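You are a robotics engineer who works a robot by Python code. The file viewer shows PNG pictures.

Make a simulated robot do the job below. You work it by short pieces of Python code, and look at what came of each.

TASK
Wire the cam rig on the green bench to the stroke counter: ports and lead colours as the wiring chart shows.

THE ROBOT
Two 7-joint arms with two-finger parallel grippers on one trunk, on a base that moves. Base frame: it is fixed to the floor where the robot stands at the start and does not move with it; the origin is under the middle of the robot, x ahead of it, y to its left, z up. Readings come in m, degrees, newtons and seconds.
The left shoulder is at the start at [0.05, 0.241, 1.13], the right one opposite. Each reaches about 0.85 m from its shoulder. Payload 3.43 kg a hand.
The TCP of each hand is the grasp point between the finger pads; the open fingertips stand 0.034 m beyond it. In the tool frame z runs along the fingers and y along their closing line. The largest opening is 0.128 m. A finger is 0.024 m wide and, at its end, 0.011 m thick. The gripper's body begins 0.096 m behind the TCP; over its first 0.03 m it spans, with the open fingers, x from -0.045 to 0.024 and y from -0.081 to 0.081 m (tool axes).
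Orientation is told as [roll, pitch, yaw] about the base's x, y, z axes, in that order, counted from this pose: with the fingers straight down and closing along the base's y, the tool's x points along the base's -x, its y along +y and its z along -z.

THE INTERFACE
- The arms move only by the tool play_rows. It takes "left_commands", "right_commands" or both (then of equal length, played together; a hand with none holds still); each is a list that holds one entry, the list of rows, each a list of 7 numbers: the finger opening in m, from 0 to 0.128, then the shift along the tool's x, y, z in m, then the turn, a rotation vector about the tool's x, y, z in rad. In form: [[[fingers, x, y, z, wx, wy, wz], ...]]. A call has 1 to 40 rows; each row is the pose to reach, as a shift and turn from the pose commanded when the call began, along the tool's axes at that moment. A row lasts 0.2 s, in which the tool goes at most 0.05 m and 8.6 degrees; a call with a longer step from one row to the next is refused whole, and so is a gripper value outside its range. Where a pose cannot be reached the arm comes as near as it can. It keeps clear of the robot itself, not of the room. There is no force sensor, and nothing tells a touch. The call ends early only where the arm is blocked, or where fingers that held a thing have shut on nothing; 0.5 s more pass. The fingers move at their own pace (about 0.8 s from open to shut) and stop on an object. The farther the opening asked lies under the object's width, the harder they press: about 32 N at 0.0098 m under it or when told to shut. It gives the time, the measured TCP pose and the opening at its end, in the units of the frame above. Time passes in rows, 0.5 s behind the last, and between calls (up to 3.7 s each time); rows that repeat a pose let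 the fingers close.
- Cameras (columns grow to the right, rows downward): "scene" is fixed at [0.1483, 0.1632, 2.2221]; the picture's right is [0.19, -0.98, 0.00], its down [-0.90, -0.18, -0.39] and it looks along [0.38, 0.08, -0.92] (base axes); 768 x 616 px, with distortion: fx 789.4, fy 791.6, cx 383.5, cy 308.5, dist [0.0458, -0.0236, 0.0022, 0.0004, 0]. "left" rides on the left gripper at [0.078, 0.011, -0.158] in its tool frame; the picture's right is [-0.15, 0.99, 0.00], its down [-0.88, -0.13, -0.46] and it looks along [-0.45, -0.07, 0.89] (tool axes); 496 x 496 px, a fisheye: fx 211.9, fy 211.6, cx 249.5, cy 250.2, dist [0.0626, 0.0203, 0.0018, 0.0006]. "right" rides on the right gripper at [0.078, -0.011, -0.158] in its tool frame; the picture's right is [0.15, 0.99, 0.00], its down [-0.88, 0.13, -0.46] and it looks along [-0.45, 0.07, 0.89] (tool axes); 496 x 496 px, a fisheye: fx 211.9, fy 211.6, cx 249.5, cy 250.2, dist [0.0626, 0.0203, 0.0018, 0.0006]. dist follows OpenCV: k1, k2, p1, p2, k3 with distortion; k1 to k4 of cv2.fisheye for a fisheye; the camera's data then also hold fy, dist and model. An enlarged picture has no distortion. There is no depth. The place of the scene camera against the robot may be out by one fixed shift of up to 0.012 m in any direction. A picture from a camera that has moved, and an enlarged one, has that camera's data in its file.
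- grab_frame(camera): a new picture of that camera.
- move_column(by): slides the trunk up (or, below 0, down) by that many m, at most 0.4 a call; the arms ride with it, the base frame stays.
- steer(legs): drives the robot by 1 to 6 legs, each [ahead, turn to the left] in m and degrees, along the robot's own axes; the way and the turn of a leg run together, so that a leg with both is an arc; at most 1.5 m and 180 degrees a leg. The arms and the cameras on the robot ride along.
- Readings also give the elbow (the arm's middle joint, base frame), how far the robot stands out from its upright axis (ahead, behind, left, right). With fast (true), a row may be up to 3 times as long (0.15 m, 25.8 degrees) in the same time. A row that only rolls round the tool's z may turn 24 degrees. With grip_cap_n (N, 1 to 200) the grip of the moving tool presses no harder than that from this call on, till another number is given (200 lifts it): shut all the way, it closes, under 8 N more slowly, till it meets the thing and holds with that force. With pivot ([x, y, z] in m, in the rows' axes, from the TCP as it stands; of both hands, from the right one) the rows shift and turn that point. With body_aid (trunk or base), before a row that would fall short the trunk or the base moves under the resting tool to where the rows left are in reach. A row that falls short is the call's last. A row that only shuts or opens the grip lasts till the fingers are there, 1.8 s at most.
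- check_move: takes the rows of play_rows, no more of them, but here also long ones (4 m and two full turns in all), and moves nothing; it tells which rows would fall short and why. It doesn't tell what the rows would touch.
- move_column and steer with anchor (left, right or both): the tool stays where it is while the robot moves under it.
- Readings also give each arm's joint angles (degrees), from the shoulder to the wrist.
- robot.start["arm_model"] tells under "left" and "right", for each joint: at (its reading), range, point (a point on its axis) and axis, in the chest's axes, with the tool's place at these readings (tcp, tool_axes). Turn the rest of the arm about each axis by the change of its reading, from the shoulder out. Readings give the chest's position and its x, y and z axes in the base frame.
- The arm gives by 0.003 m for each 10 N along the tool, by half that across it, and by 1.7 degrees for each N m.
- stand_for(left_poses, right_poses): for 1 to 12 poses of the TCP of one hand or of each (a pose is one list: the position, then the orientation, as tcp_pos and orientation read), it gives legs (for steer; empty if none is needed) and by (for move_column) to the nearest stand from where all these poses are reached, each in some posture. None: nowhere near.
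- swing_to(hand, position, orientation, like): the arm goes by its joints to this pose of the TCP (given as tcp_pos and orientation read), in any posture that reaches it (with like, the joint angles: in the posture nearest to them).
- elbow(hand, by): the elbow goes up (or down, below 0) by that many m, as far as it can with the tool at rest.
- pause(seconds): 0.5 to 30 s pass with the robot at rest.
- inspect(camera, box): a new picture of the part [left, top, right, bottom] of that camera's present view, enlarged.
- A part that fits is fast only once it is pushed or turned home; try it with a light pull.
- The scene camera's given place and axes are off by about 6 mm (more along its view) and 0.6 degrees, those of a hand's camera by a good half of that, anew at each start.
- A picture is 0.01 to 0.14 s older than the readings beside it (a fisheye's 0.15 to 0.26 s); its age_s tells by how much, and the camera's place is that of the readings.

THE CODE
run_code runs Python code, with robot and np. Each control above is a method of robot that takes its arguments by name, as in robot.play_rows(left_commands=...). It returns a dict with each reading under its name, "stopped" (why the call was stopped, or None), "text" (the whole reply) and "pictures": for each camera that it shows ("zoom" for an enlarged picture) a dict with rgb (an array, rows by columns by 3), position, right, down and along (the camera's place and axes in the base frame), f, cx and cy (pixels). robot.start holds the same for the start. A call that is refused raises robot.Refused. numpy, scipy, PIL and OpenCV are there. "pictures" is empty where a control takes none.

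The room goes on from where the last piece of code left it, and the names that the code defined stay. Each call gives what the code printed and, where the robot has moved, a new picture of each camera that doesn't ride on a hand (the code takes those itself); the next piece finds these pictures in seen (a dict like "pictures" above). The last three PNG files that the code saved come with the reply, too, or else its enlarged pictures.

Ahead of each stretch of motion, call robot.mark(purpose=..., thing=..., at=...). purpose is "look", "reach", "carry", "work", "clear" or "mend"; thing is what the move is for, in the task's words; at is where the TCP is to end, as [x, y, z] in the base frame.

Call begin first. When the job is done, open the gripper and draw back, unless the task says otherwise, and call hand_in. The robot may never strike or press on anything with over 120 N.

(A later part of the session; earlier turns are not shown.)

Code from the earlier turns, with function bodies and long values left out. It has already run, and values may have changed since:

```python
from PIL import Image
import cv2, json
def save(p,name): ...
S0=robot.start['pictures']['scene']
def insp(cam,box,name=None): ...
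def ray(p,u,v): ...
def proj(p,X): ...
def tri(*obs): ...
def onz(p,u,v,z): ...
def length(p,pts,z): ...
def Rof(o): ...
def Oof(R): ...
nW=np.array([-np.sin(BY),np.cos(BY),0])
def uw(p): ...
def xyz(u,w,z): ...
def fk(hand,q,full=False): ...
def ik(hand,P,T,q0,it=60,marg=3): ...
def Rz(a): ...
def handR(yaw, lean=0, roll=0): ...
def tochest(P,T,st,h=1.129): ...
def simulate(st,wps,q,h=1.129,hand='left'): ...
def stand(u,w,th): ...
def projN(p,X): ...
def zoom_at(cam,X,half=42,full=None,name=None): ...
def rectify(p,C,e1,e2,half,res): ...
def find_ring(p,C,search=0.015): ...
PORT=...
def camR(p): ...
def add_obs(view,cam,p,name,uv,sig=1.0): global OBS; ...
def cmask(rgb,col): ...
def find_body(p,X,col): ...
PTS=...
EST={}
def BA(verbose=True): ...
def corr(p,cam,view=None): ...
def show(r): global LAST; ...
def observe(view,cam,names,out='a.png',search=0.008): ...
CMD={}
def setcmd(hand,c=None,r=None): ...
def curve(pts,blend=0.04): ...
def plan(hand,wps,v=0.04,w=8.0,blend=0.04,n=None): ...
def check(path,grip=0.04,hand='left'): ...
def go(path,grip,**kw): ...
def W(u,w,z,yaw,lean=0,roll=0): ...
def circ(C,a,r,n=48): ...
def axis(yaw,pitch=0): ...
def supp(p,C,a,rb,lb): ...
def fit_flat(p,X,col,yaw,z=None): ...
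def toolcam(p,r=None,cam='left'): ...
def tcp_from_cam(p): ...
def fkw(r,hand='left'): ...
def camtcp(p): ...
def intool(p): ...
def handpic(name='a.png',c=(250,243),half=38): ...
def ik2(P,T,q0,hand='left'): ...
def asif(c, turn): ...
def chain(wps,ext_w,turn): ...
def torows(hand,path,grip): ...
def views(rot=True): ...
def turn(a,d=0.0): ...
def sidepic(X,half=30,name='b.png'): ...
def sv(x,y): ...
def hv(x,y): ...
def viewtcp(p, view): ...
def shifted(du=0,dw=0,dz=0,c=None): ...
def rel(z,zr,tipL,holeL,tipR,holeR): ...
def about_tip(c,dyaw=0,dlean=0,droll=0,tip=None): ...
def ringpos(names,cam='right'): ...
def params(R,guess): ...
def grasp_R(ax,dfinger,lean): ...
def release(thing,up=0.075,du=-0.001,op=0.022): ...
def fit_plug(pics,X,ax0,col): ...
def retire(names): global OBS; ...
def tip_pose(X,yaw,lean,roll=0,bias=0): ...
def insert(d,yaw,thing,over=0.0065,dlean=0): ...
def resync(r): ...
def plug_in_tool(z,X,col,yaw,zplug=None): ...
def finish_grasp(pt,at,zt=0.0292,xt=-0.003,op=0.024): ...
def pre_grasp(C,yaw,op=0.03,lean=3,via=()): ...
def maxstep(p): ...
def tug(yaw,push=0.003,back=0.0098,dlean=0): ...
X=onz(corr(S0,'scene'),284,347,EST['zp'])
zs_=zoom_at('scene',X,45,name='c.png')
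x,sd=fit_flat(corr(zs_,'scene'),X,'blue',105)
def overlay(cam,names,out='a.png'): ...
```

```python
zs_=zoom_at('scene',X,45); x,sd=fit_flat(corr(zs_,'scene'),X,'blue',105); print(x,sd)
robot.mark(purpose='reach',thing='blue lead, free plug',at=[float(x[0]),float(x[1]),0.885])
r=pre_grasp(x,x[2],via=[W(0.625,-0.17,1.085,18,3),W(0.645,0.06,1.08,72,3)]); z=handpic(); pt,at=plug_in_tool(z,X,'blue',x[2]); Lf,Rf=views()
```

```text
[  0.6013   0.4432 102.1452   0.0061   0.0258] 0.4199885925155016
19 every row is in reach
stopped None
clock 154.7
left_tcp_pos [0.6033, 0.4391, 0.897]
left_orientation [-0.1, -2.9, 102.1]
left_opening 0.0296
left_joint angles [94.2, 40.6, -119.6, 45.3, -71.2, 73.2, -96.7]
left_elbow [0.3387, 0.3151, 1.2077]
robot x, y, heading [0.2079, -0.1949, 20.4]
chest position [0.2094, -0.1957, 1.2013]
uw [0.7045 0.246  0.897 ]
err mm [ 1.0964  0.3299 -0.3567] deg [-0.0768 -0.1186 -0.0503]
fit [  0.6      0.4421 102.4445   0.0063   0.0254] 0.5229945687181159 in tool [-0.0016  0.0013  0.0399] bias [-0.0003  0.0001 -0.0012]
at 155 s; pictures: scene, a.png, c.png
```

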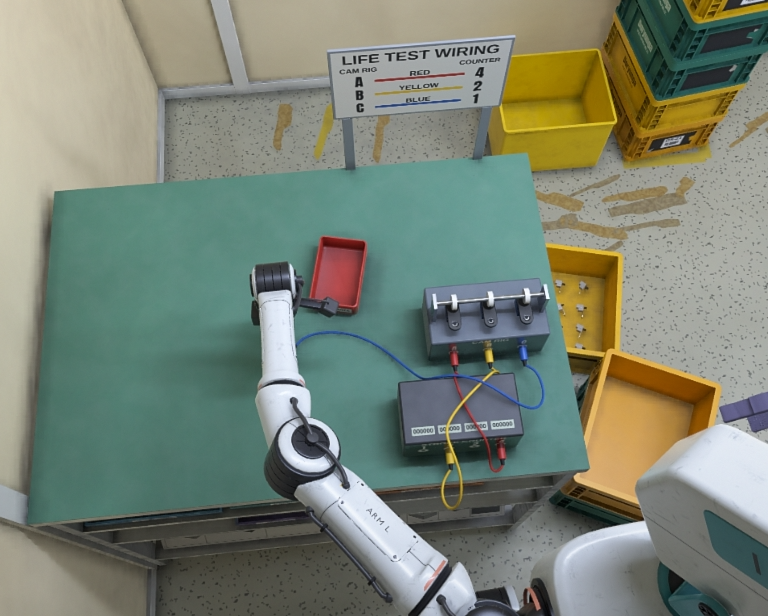

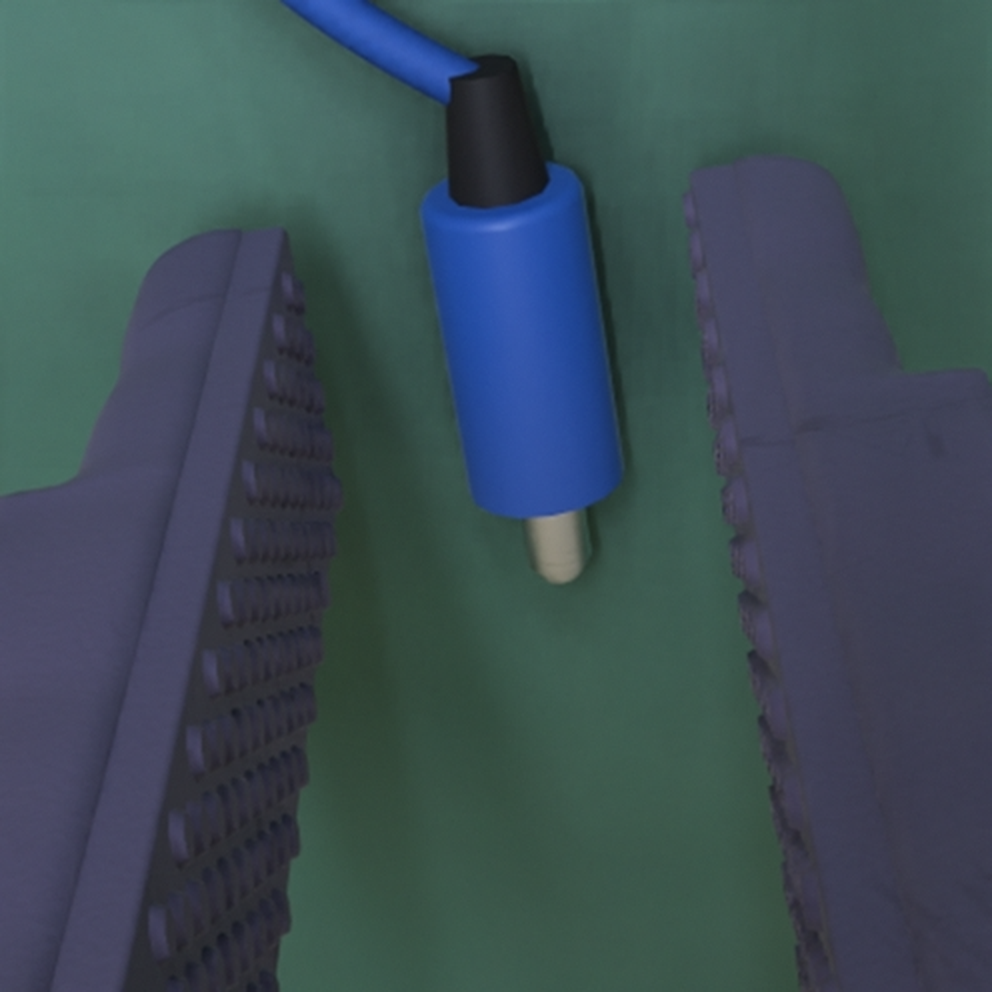

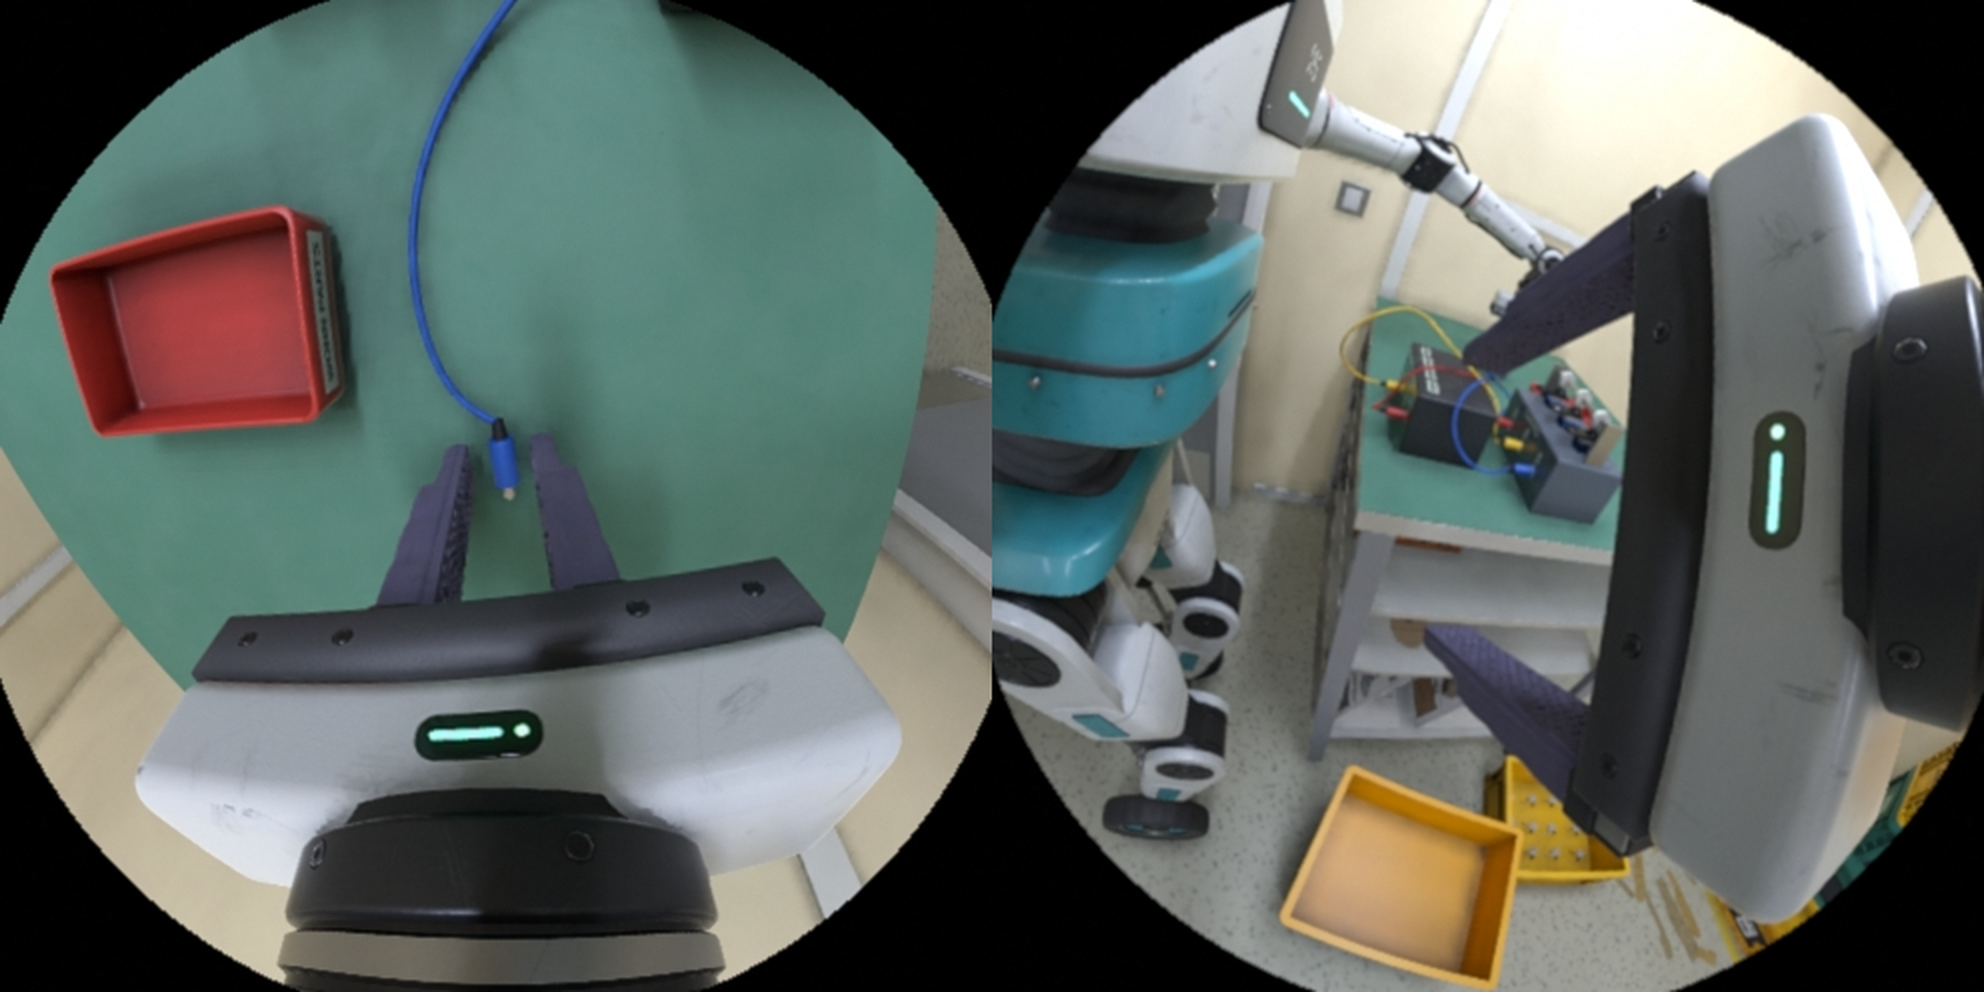

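```python
ringpos('13','scene')
r=finish_grasp(pt,at,zt=0.0286,xt=-0.0037); z=handpic()
assert r['left_opening']>0.010
p=plan('left',[W(0.695,0.24,0.99,98,3),W(0.55,0.16,1.06,62,3),W(0.45,0.075,1.02,33,3),W(0.44,0.04,0.975,24,3)],v=0.028,w=7,blend=0.05)
t=robot.check_move(left_commands=[torows('left',np.vstack([p,W(0.443,0.021,0.917,16,3)]),0)])['text']; print(len(p),t)
if 'every row' in t:
    robot.mark(purpose='carry',thing='blue lead to counter port 1',at=[float(x) for x in xyz(0.446,0.021,0.917)])
    r=go(p,0); z=handpic(); zr=sidepic(PORT['1']+[0,0,0.03],30); Lf,Rf=views()
```

```text
scene 1 apparent shift u,w mm [ 0. -0.] 0.82
scene 3 apparent shift u,w mm [0.  0.2] 0.81
stopped None
clock 155.8
left_tcp_pos [0.6018, 0.4367, 0.885]
left_orientation [-0.1, -2.9, 102.6]
left_opening 0.0112
left_joint angles [92.9, 40.4, -119.5, 45.2, -71.3, 72.1, -96.1]
left_elbow [0.3394, 0.3116, 1.2042]
robot x, y, heading [0.2079, -0.1949, 20.4]
chest position [0.2096, -0.1956, 1.2013]
uw [0.7023 0.2441 0.885 ]
err mm [ 0.485  -0.2918 -0.9181] deg [-0.0759 -0.1192  0.0736]
18 every row is in reach
stopped None
clock 159.9
left_tcp_pos [0.4097, 0.1654, 0.9746]
left_orientation [-0.1, -2.8, 23.8]
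left_opening 0.0112
left_joint angles [121.5, 70.5, -122.1, 138.6, -87.5, 80.0, -111.4]
left_elbow [0.1713, 0.3557, 1.2529]
robot x, y, heading [0.2079, -0.1949, 20.4]
chest position [0.2096, -0.1956, 1.2018]
uw [0.44   0.0399 0.9746]
err mm [ 0.0407 -0.0668 -0.4   ] deg [-0.1723  0.1424 -0.2051]
at 160 s; pictures: scene, a.png, b.png, c.png
```

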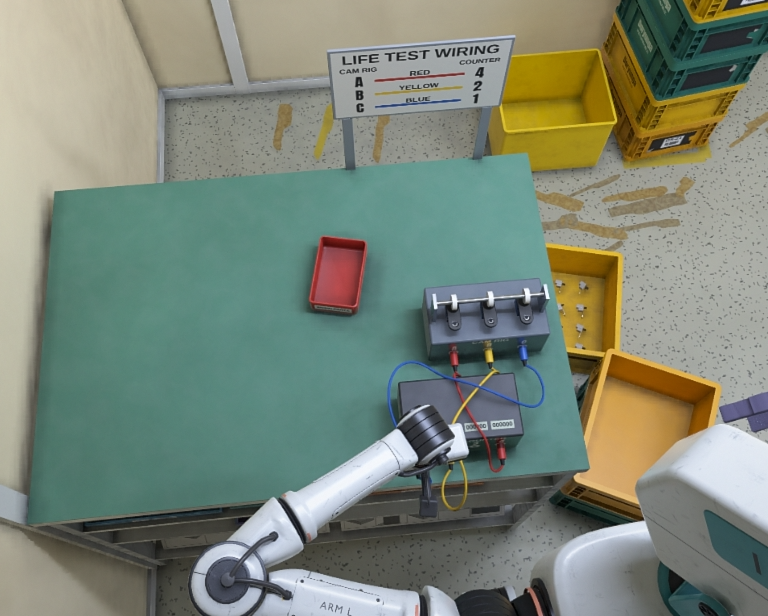

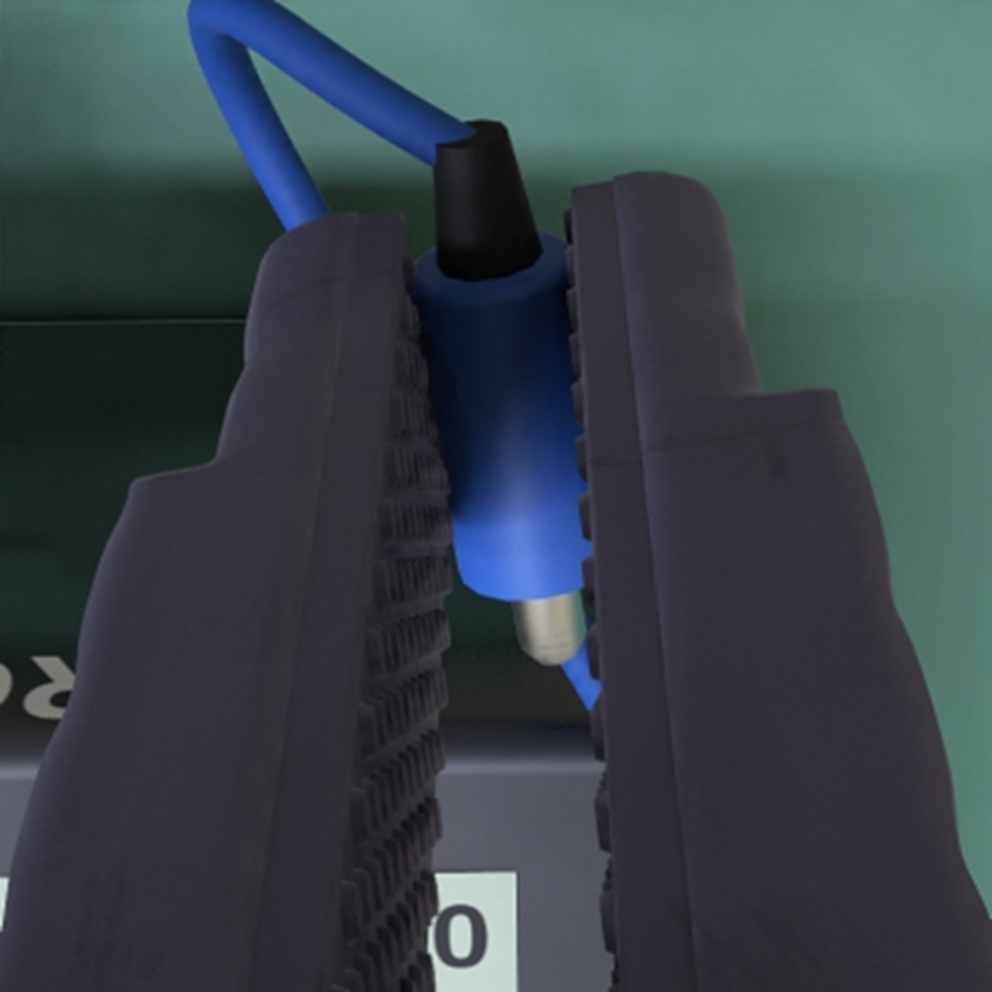

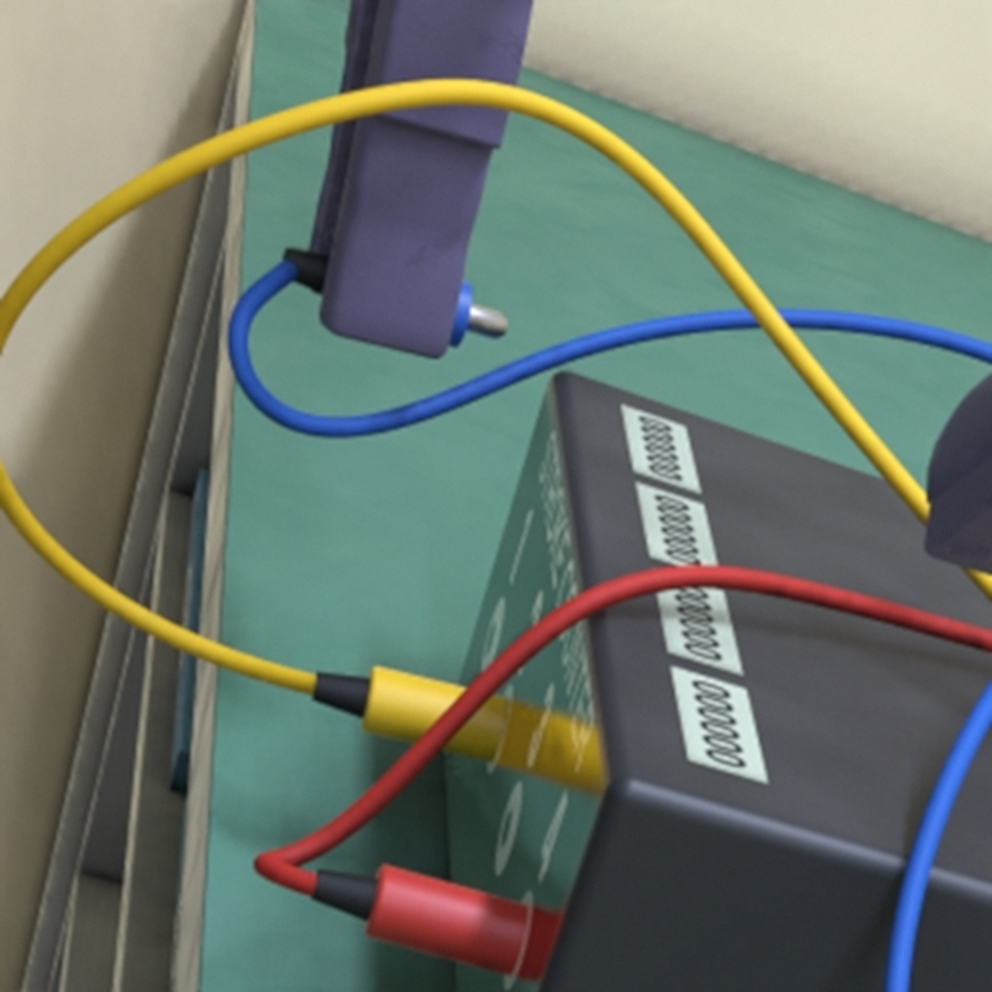

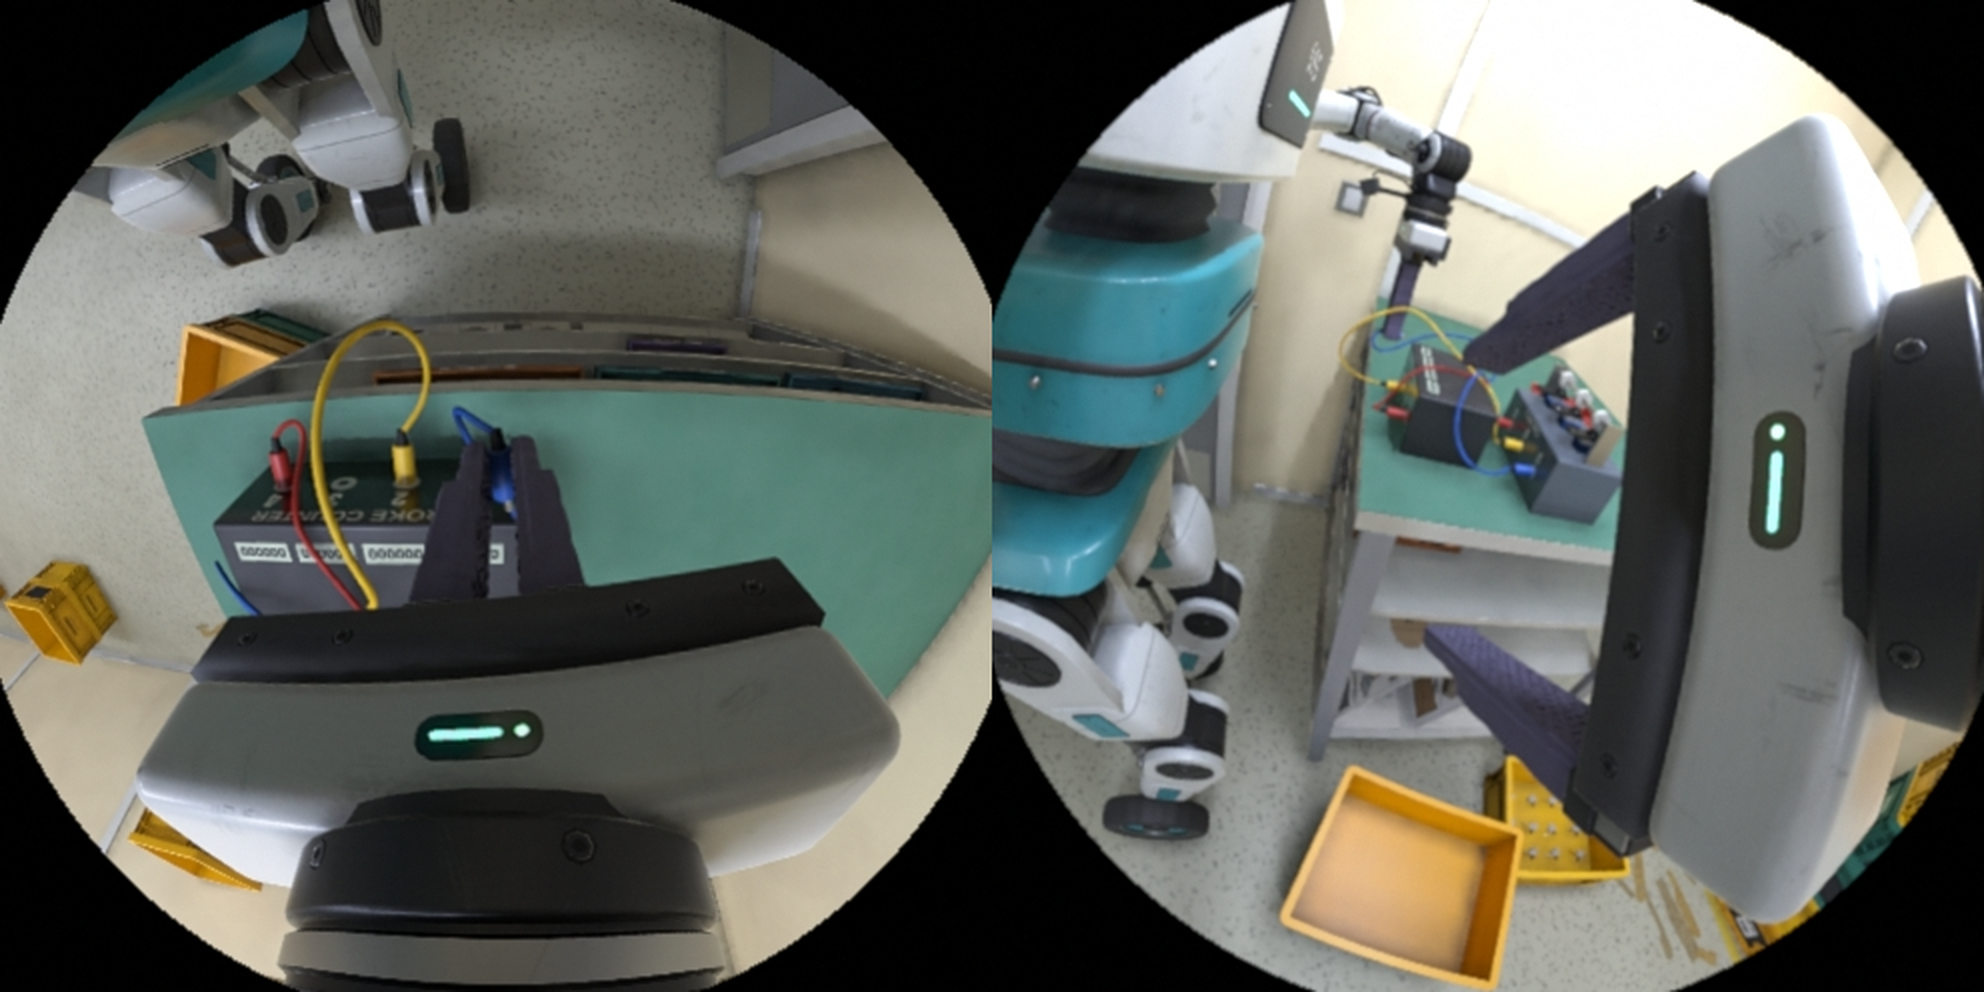

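```python
observe('L9','left',['3'],'a.png'); observe('R9','right',['3'],'b.png')
PTS['t9']=xyz(0.467,0.043,0.945); add_obs('L9','left',z,'t9',hv(553,657)); add_obs('R9','right',zr,'t9',sv(507,325))
BA(False); print(uw(PORT['1']),uw(PTS['t9']))
Pv,Rv=viewtcp(z,'L9'); bias=Pv-CMD['left'][:3]; print('bias',uw(bias),Oof(Rv)); TIP=Rv.T@(PTS['t9']-Pv); print('tip in tool',TIP)
B_=tri((corr(z,'left','L9'),*hv(471,134)),(corr(zr,'right','R9'),*sv(286,263)))[0]; d=Rv.T@(PTS['t9']-B_); ln=np.degrees(np.arctan2(d[2],-d[0])); print('axis in tool',d,ln)
assert np.linalg.norm(TIP-[-0.0255,0,0.0305])<0.003
c=tip_pose(PORT['1']+xyz(-0.005,0,0),16.1,float(np.clip(ln,2,4)),0,bias)
r=go(plan('left',[c],v=0.013,w=3),0); z=handpic(); zr=sidepic(PORT['1'],22); Lf,Rf=views()
```

```text
L9 3 [2.6085 1.1458] 0.84 1198.6
skip 3 0.69628954
[0.4801 0.021  0.8883] [0.4667 0.0433 0.9475]
bias [ 0.0013 -0.0001 -0.0001] [-0.1032 -2.7134 23.7272]
tip in tool [-0.0242  0.0004  0.0286]
axis in tool [-0.0446 -0.      0.0012] 1.5525170918970308
stopped None
clock 161.4
left_tcp_pos [0.4241, 0.1501, 0.9147]
left_orientation [0.1, -1.9, 16.0]
left_opening 0.0112
left_joint angles [110.8, 63.4, -125.1, 135.7, -97.2, 71.3, -113.5]
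left_elbow [0.216, 0.3533, 1.2443]
robot x, y, heading [0.2079, -0.1949, 20.4]
chest position [0.2098, -0.1956, 1.2018]
uw [0.4494 0.0211 0.9147]
err mm [ 0.7639  0.2978 -1.4189] deg [ 0.0684  0.1237 -0.0966]
at 162 s; pictures: scene, a.png, b.png, c.png
```

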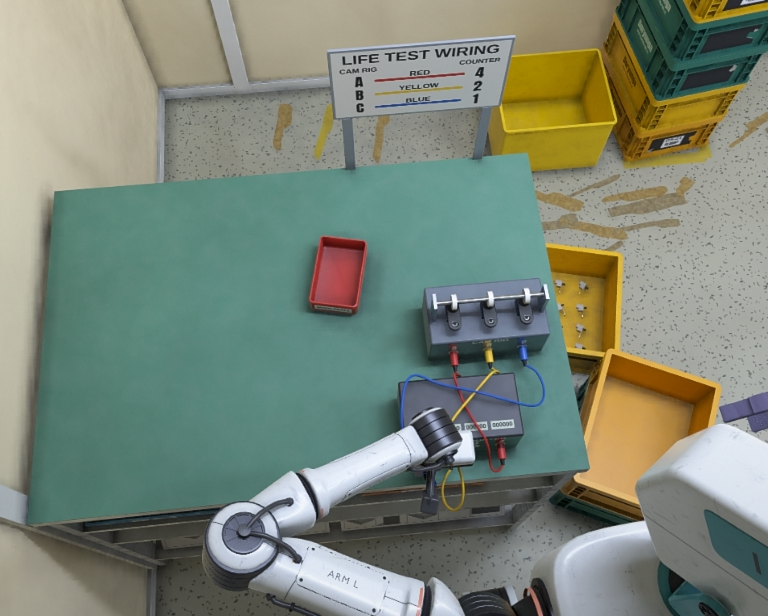

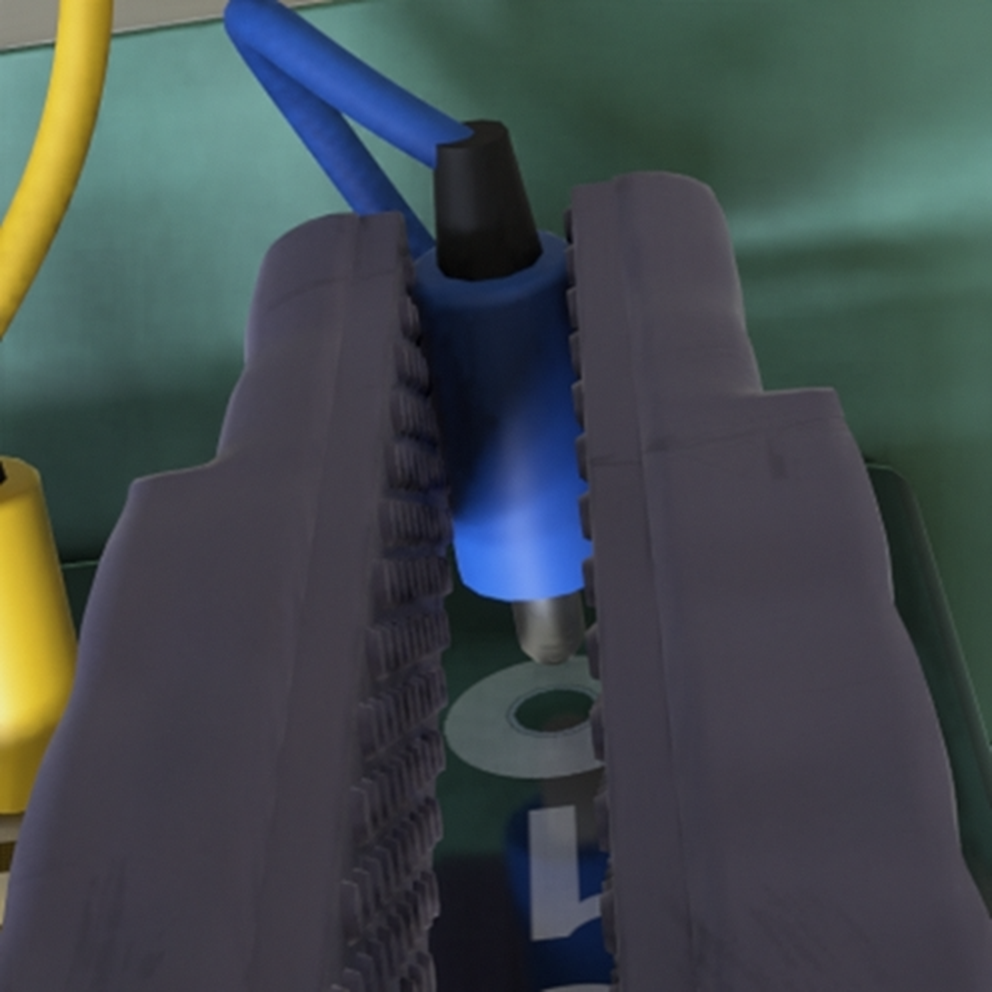

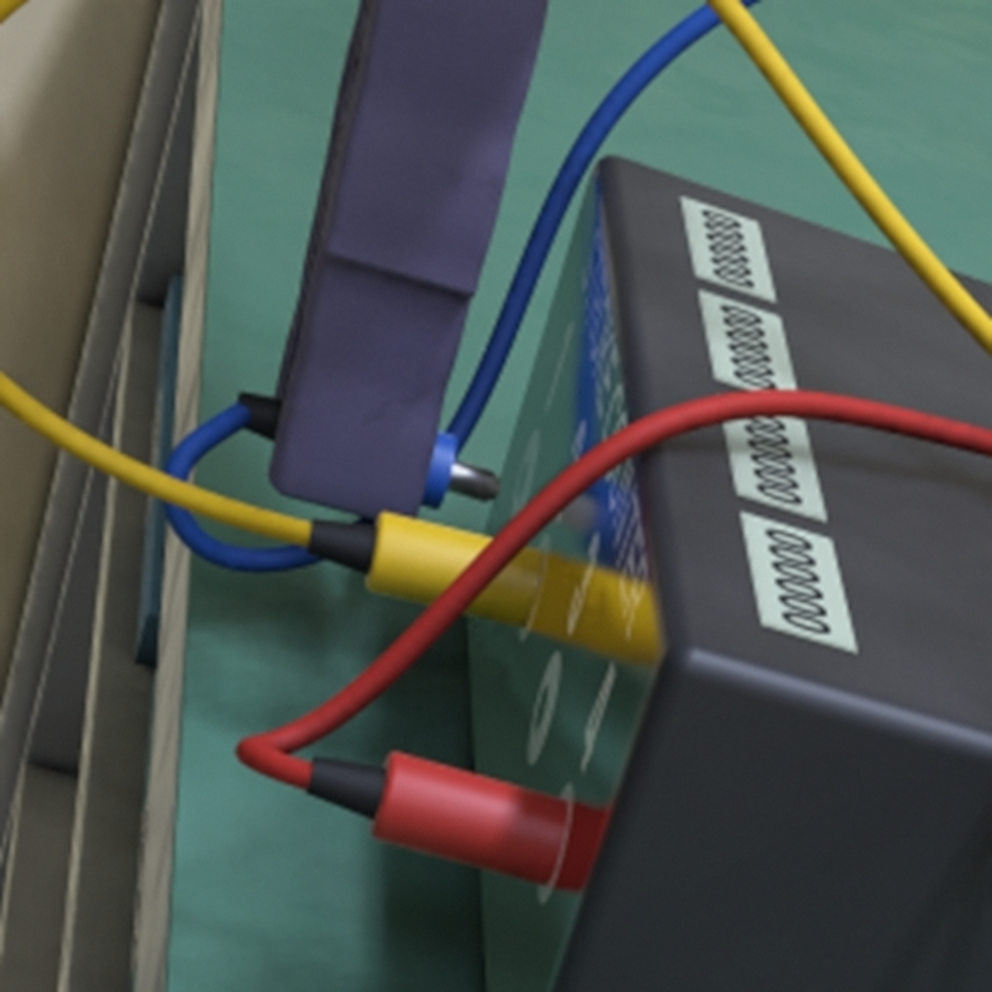

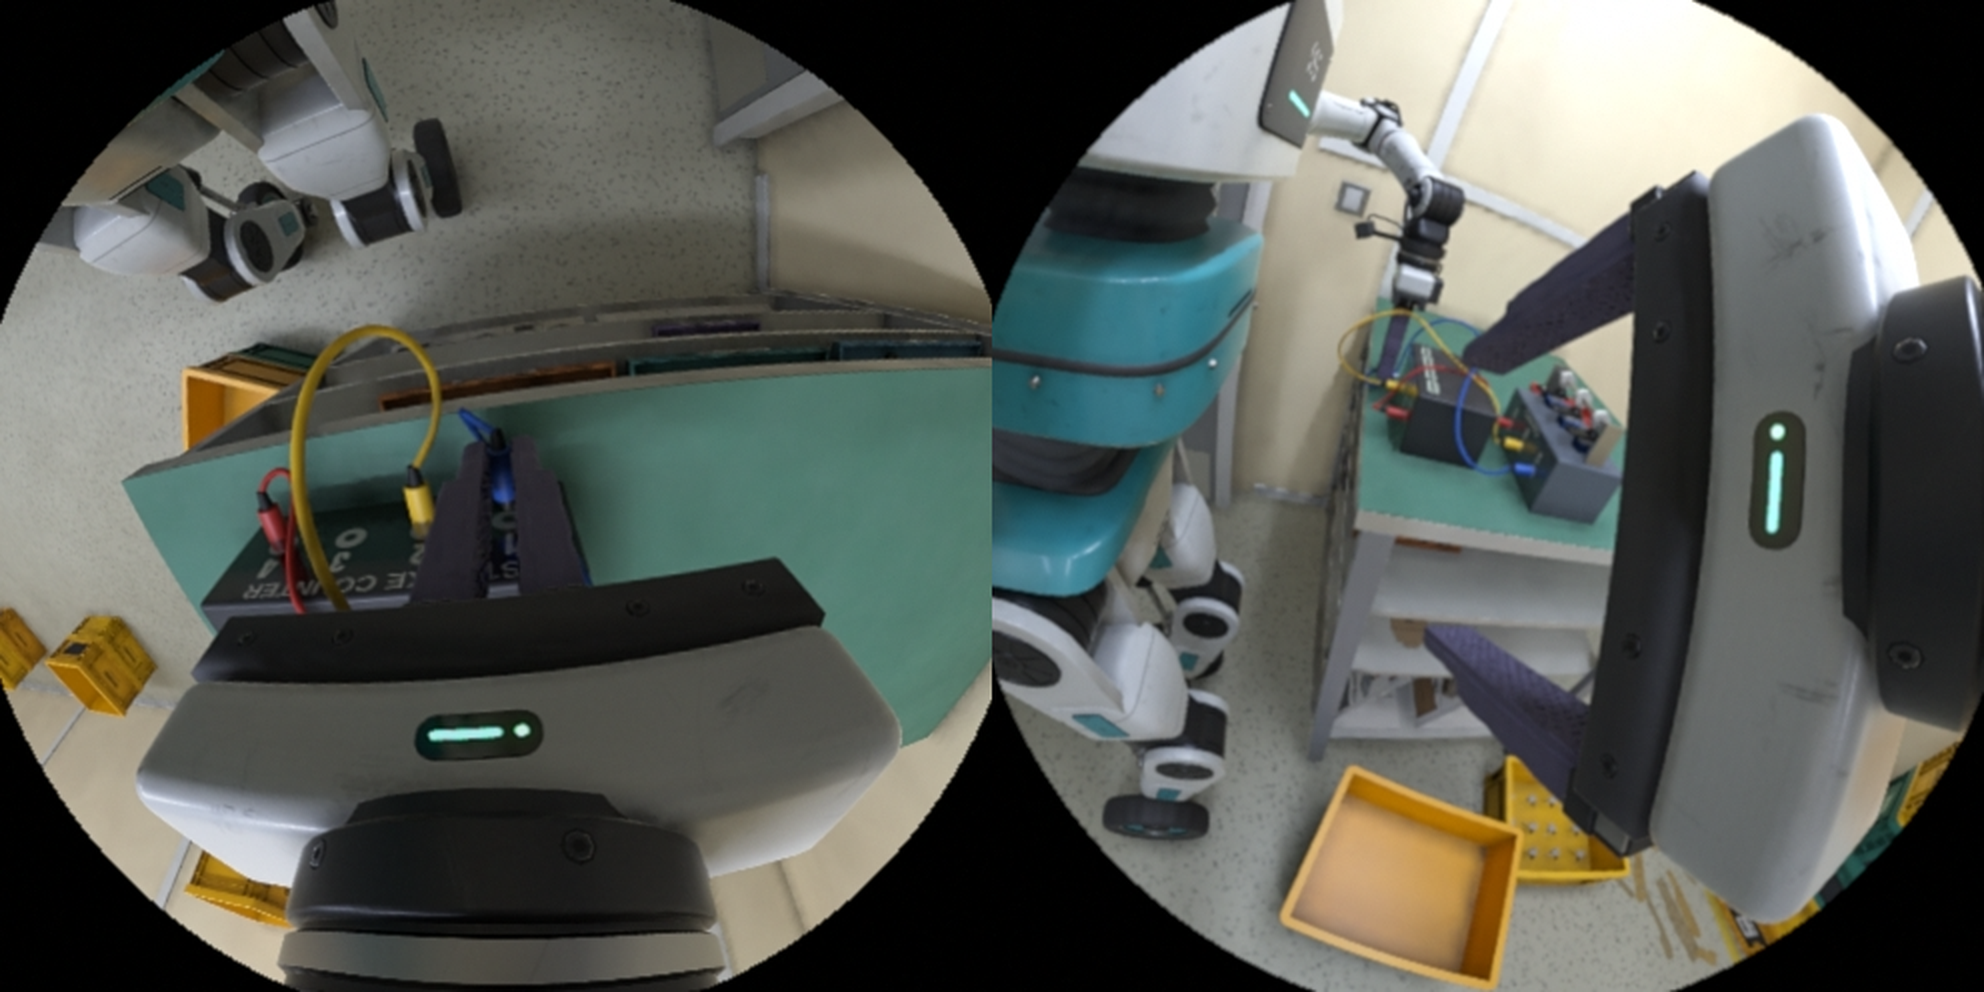

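```python
d=rel(z,zr,(553,657),(552,710),(498,487),(525,480))
q=corr(zr,'right')
for n in '1234':
    u,v=proj(q,PORT[n]); print(n,2*v+.5,2*(495-u)+.5)
zz=[sidepic(PORT['1'],22,None) for _ in range(4)]
im=np.rot90(np.mean([k['rgb'].astype(float) for k in zz],0))
Image.fromarray(np.clip(im[190:330,200:320]*1.7,0,255).astype(np.uint8)).resize((120*8,140*8),Image.BICUBIC).save('a.png')
zl=handpic('b.png',(280,275),25)
zs_=zoom_at('scene',xyz(0.49,0.045,0.93),35,name='c.png')
for uv in [(470,420),(520,300),(565,195),(620,100)]:
    o,dd=ray(q,*sv(*uv)); print([uw(o+dd*(w-o@nW)/(dd@nW)) for w in (0.04,0.055)])
```

```text
hole [0.4764 0.0215 0.8891] hole-tip mm [ 3.3896 -0.6389  2.5056] resid 2.2323855587455887 2.930378316989477
1 528.2621874411753 495.75718328373887
2 537.0387367967684 603.8488572987501
3 546.8221697188405 724.3412740008126
4 557.7963012685846 859.4982932360346
[array([0.4697, 0.04  , 0.8911]), array([0.4718, 0.055 , 0.8853])]
[array([0.4722, 0.04  , 0.9147]), array([0.4743, 0.055 , 0.9095])]
[array([0.4744, 0.04  , 0.9348]), array([0.4766, 0.055 , 0.93  ])]
[array([0.4787, 0.04  , 0.9533]), array([0.481 , 0.055 , 0.9489])]
at 162 s; pictures: a.png, b.png, c.png
```

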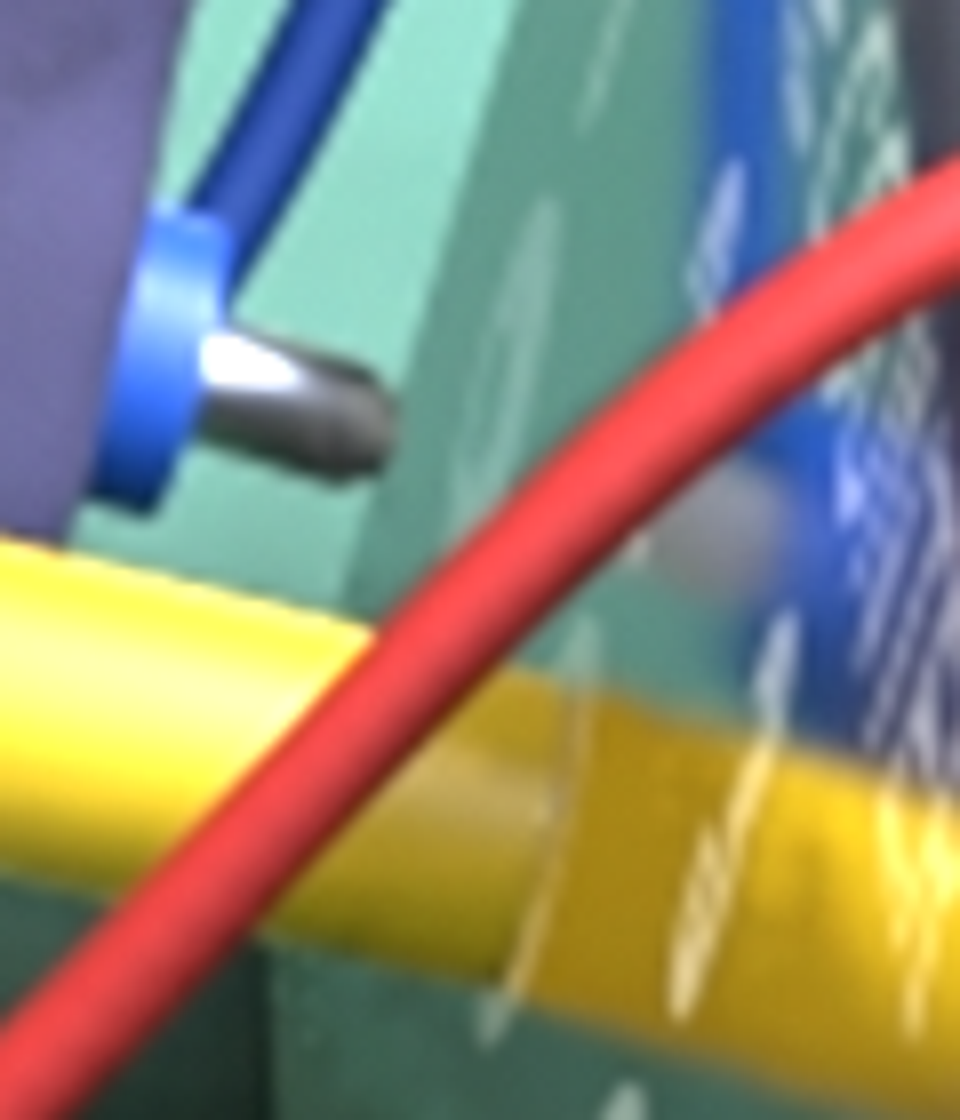

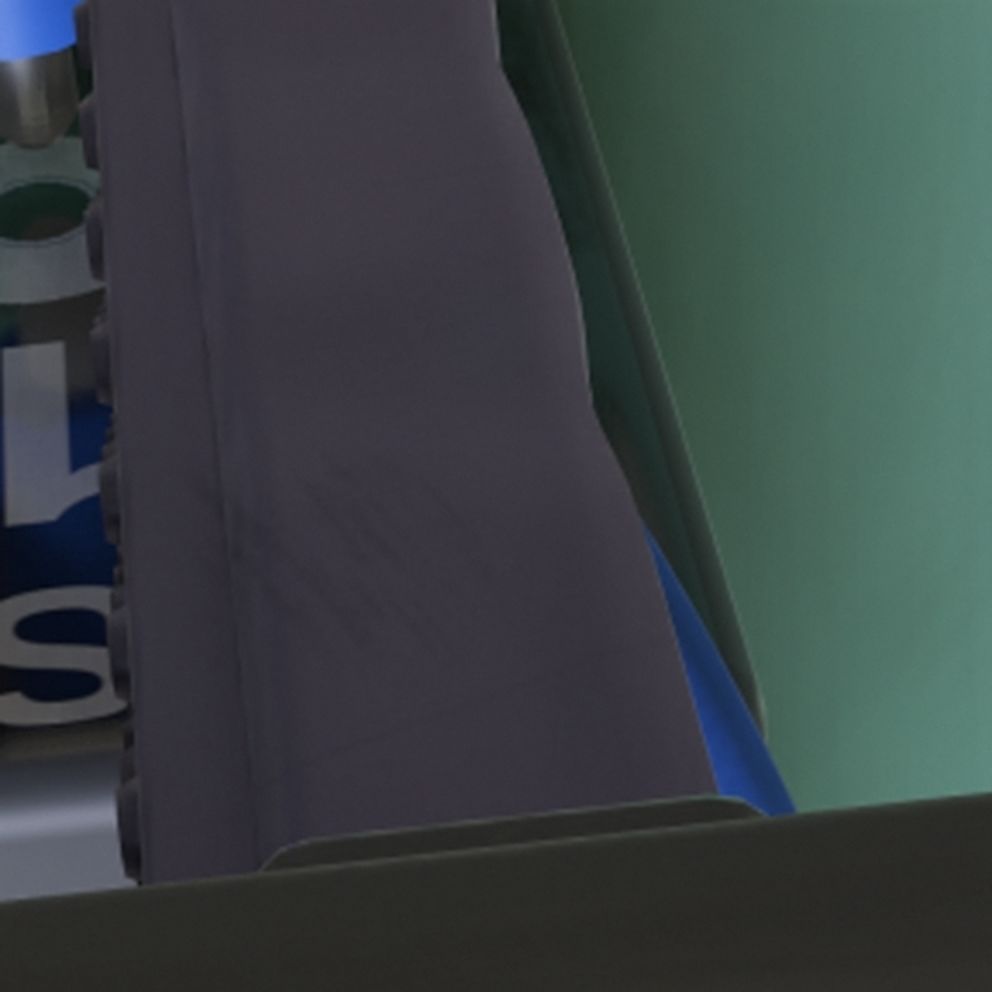

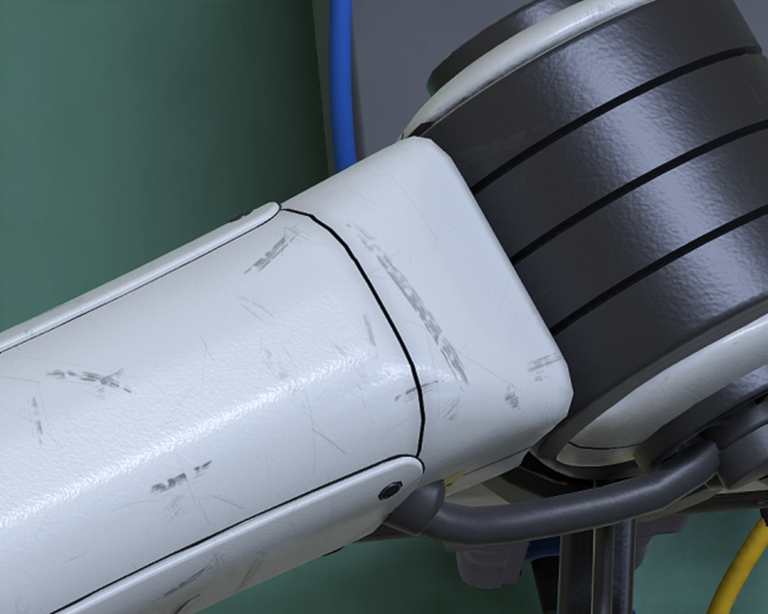

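```python
d=rel(z,zr,(553,657),(552,710),(498.3,488.3),(525.5,478))
r=insert(d,16.05,'blue lead into counter port 1',over=0.0075,dlean=1.6); z=handpic(); zr=sidepic(PORT['1'],22); zl=handpic('c.png',(280,275),25)
```

```text
hole [0.4763 0.0215 0.8893] hole-tip mm [ 3.1024 -0.6056  2.9791] resid 2.2205736701178544 3.11348174329559
stopped None
clock 163.8
left_tcp_pos [0.4357, 0.1527, 0.9176]
left_orientation [0.2, -2.5, 16.1]
left_opening 0.0112
left_joint angles [110.4, 62.0, -124.0, 133.3, -96.2, 71.2, -114.4]
left_elbow [0.2227, 0.3508, 1.2496]
robot x, y, heading [0.2078, -0.1949, 20.4]
chest position [0.2082, -0.1939, 1.2015]
uw [0.4612 0.0203 0.9176]
err mm [-6.8635 -2.0452 -0.7832] deg [-0.1132  1.1122  0.0106]
at 164 s; pictures: scene, a.png, b.png, c.png
```

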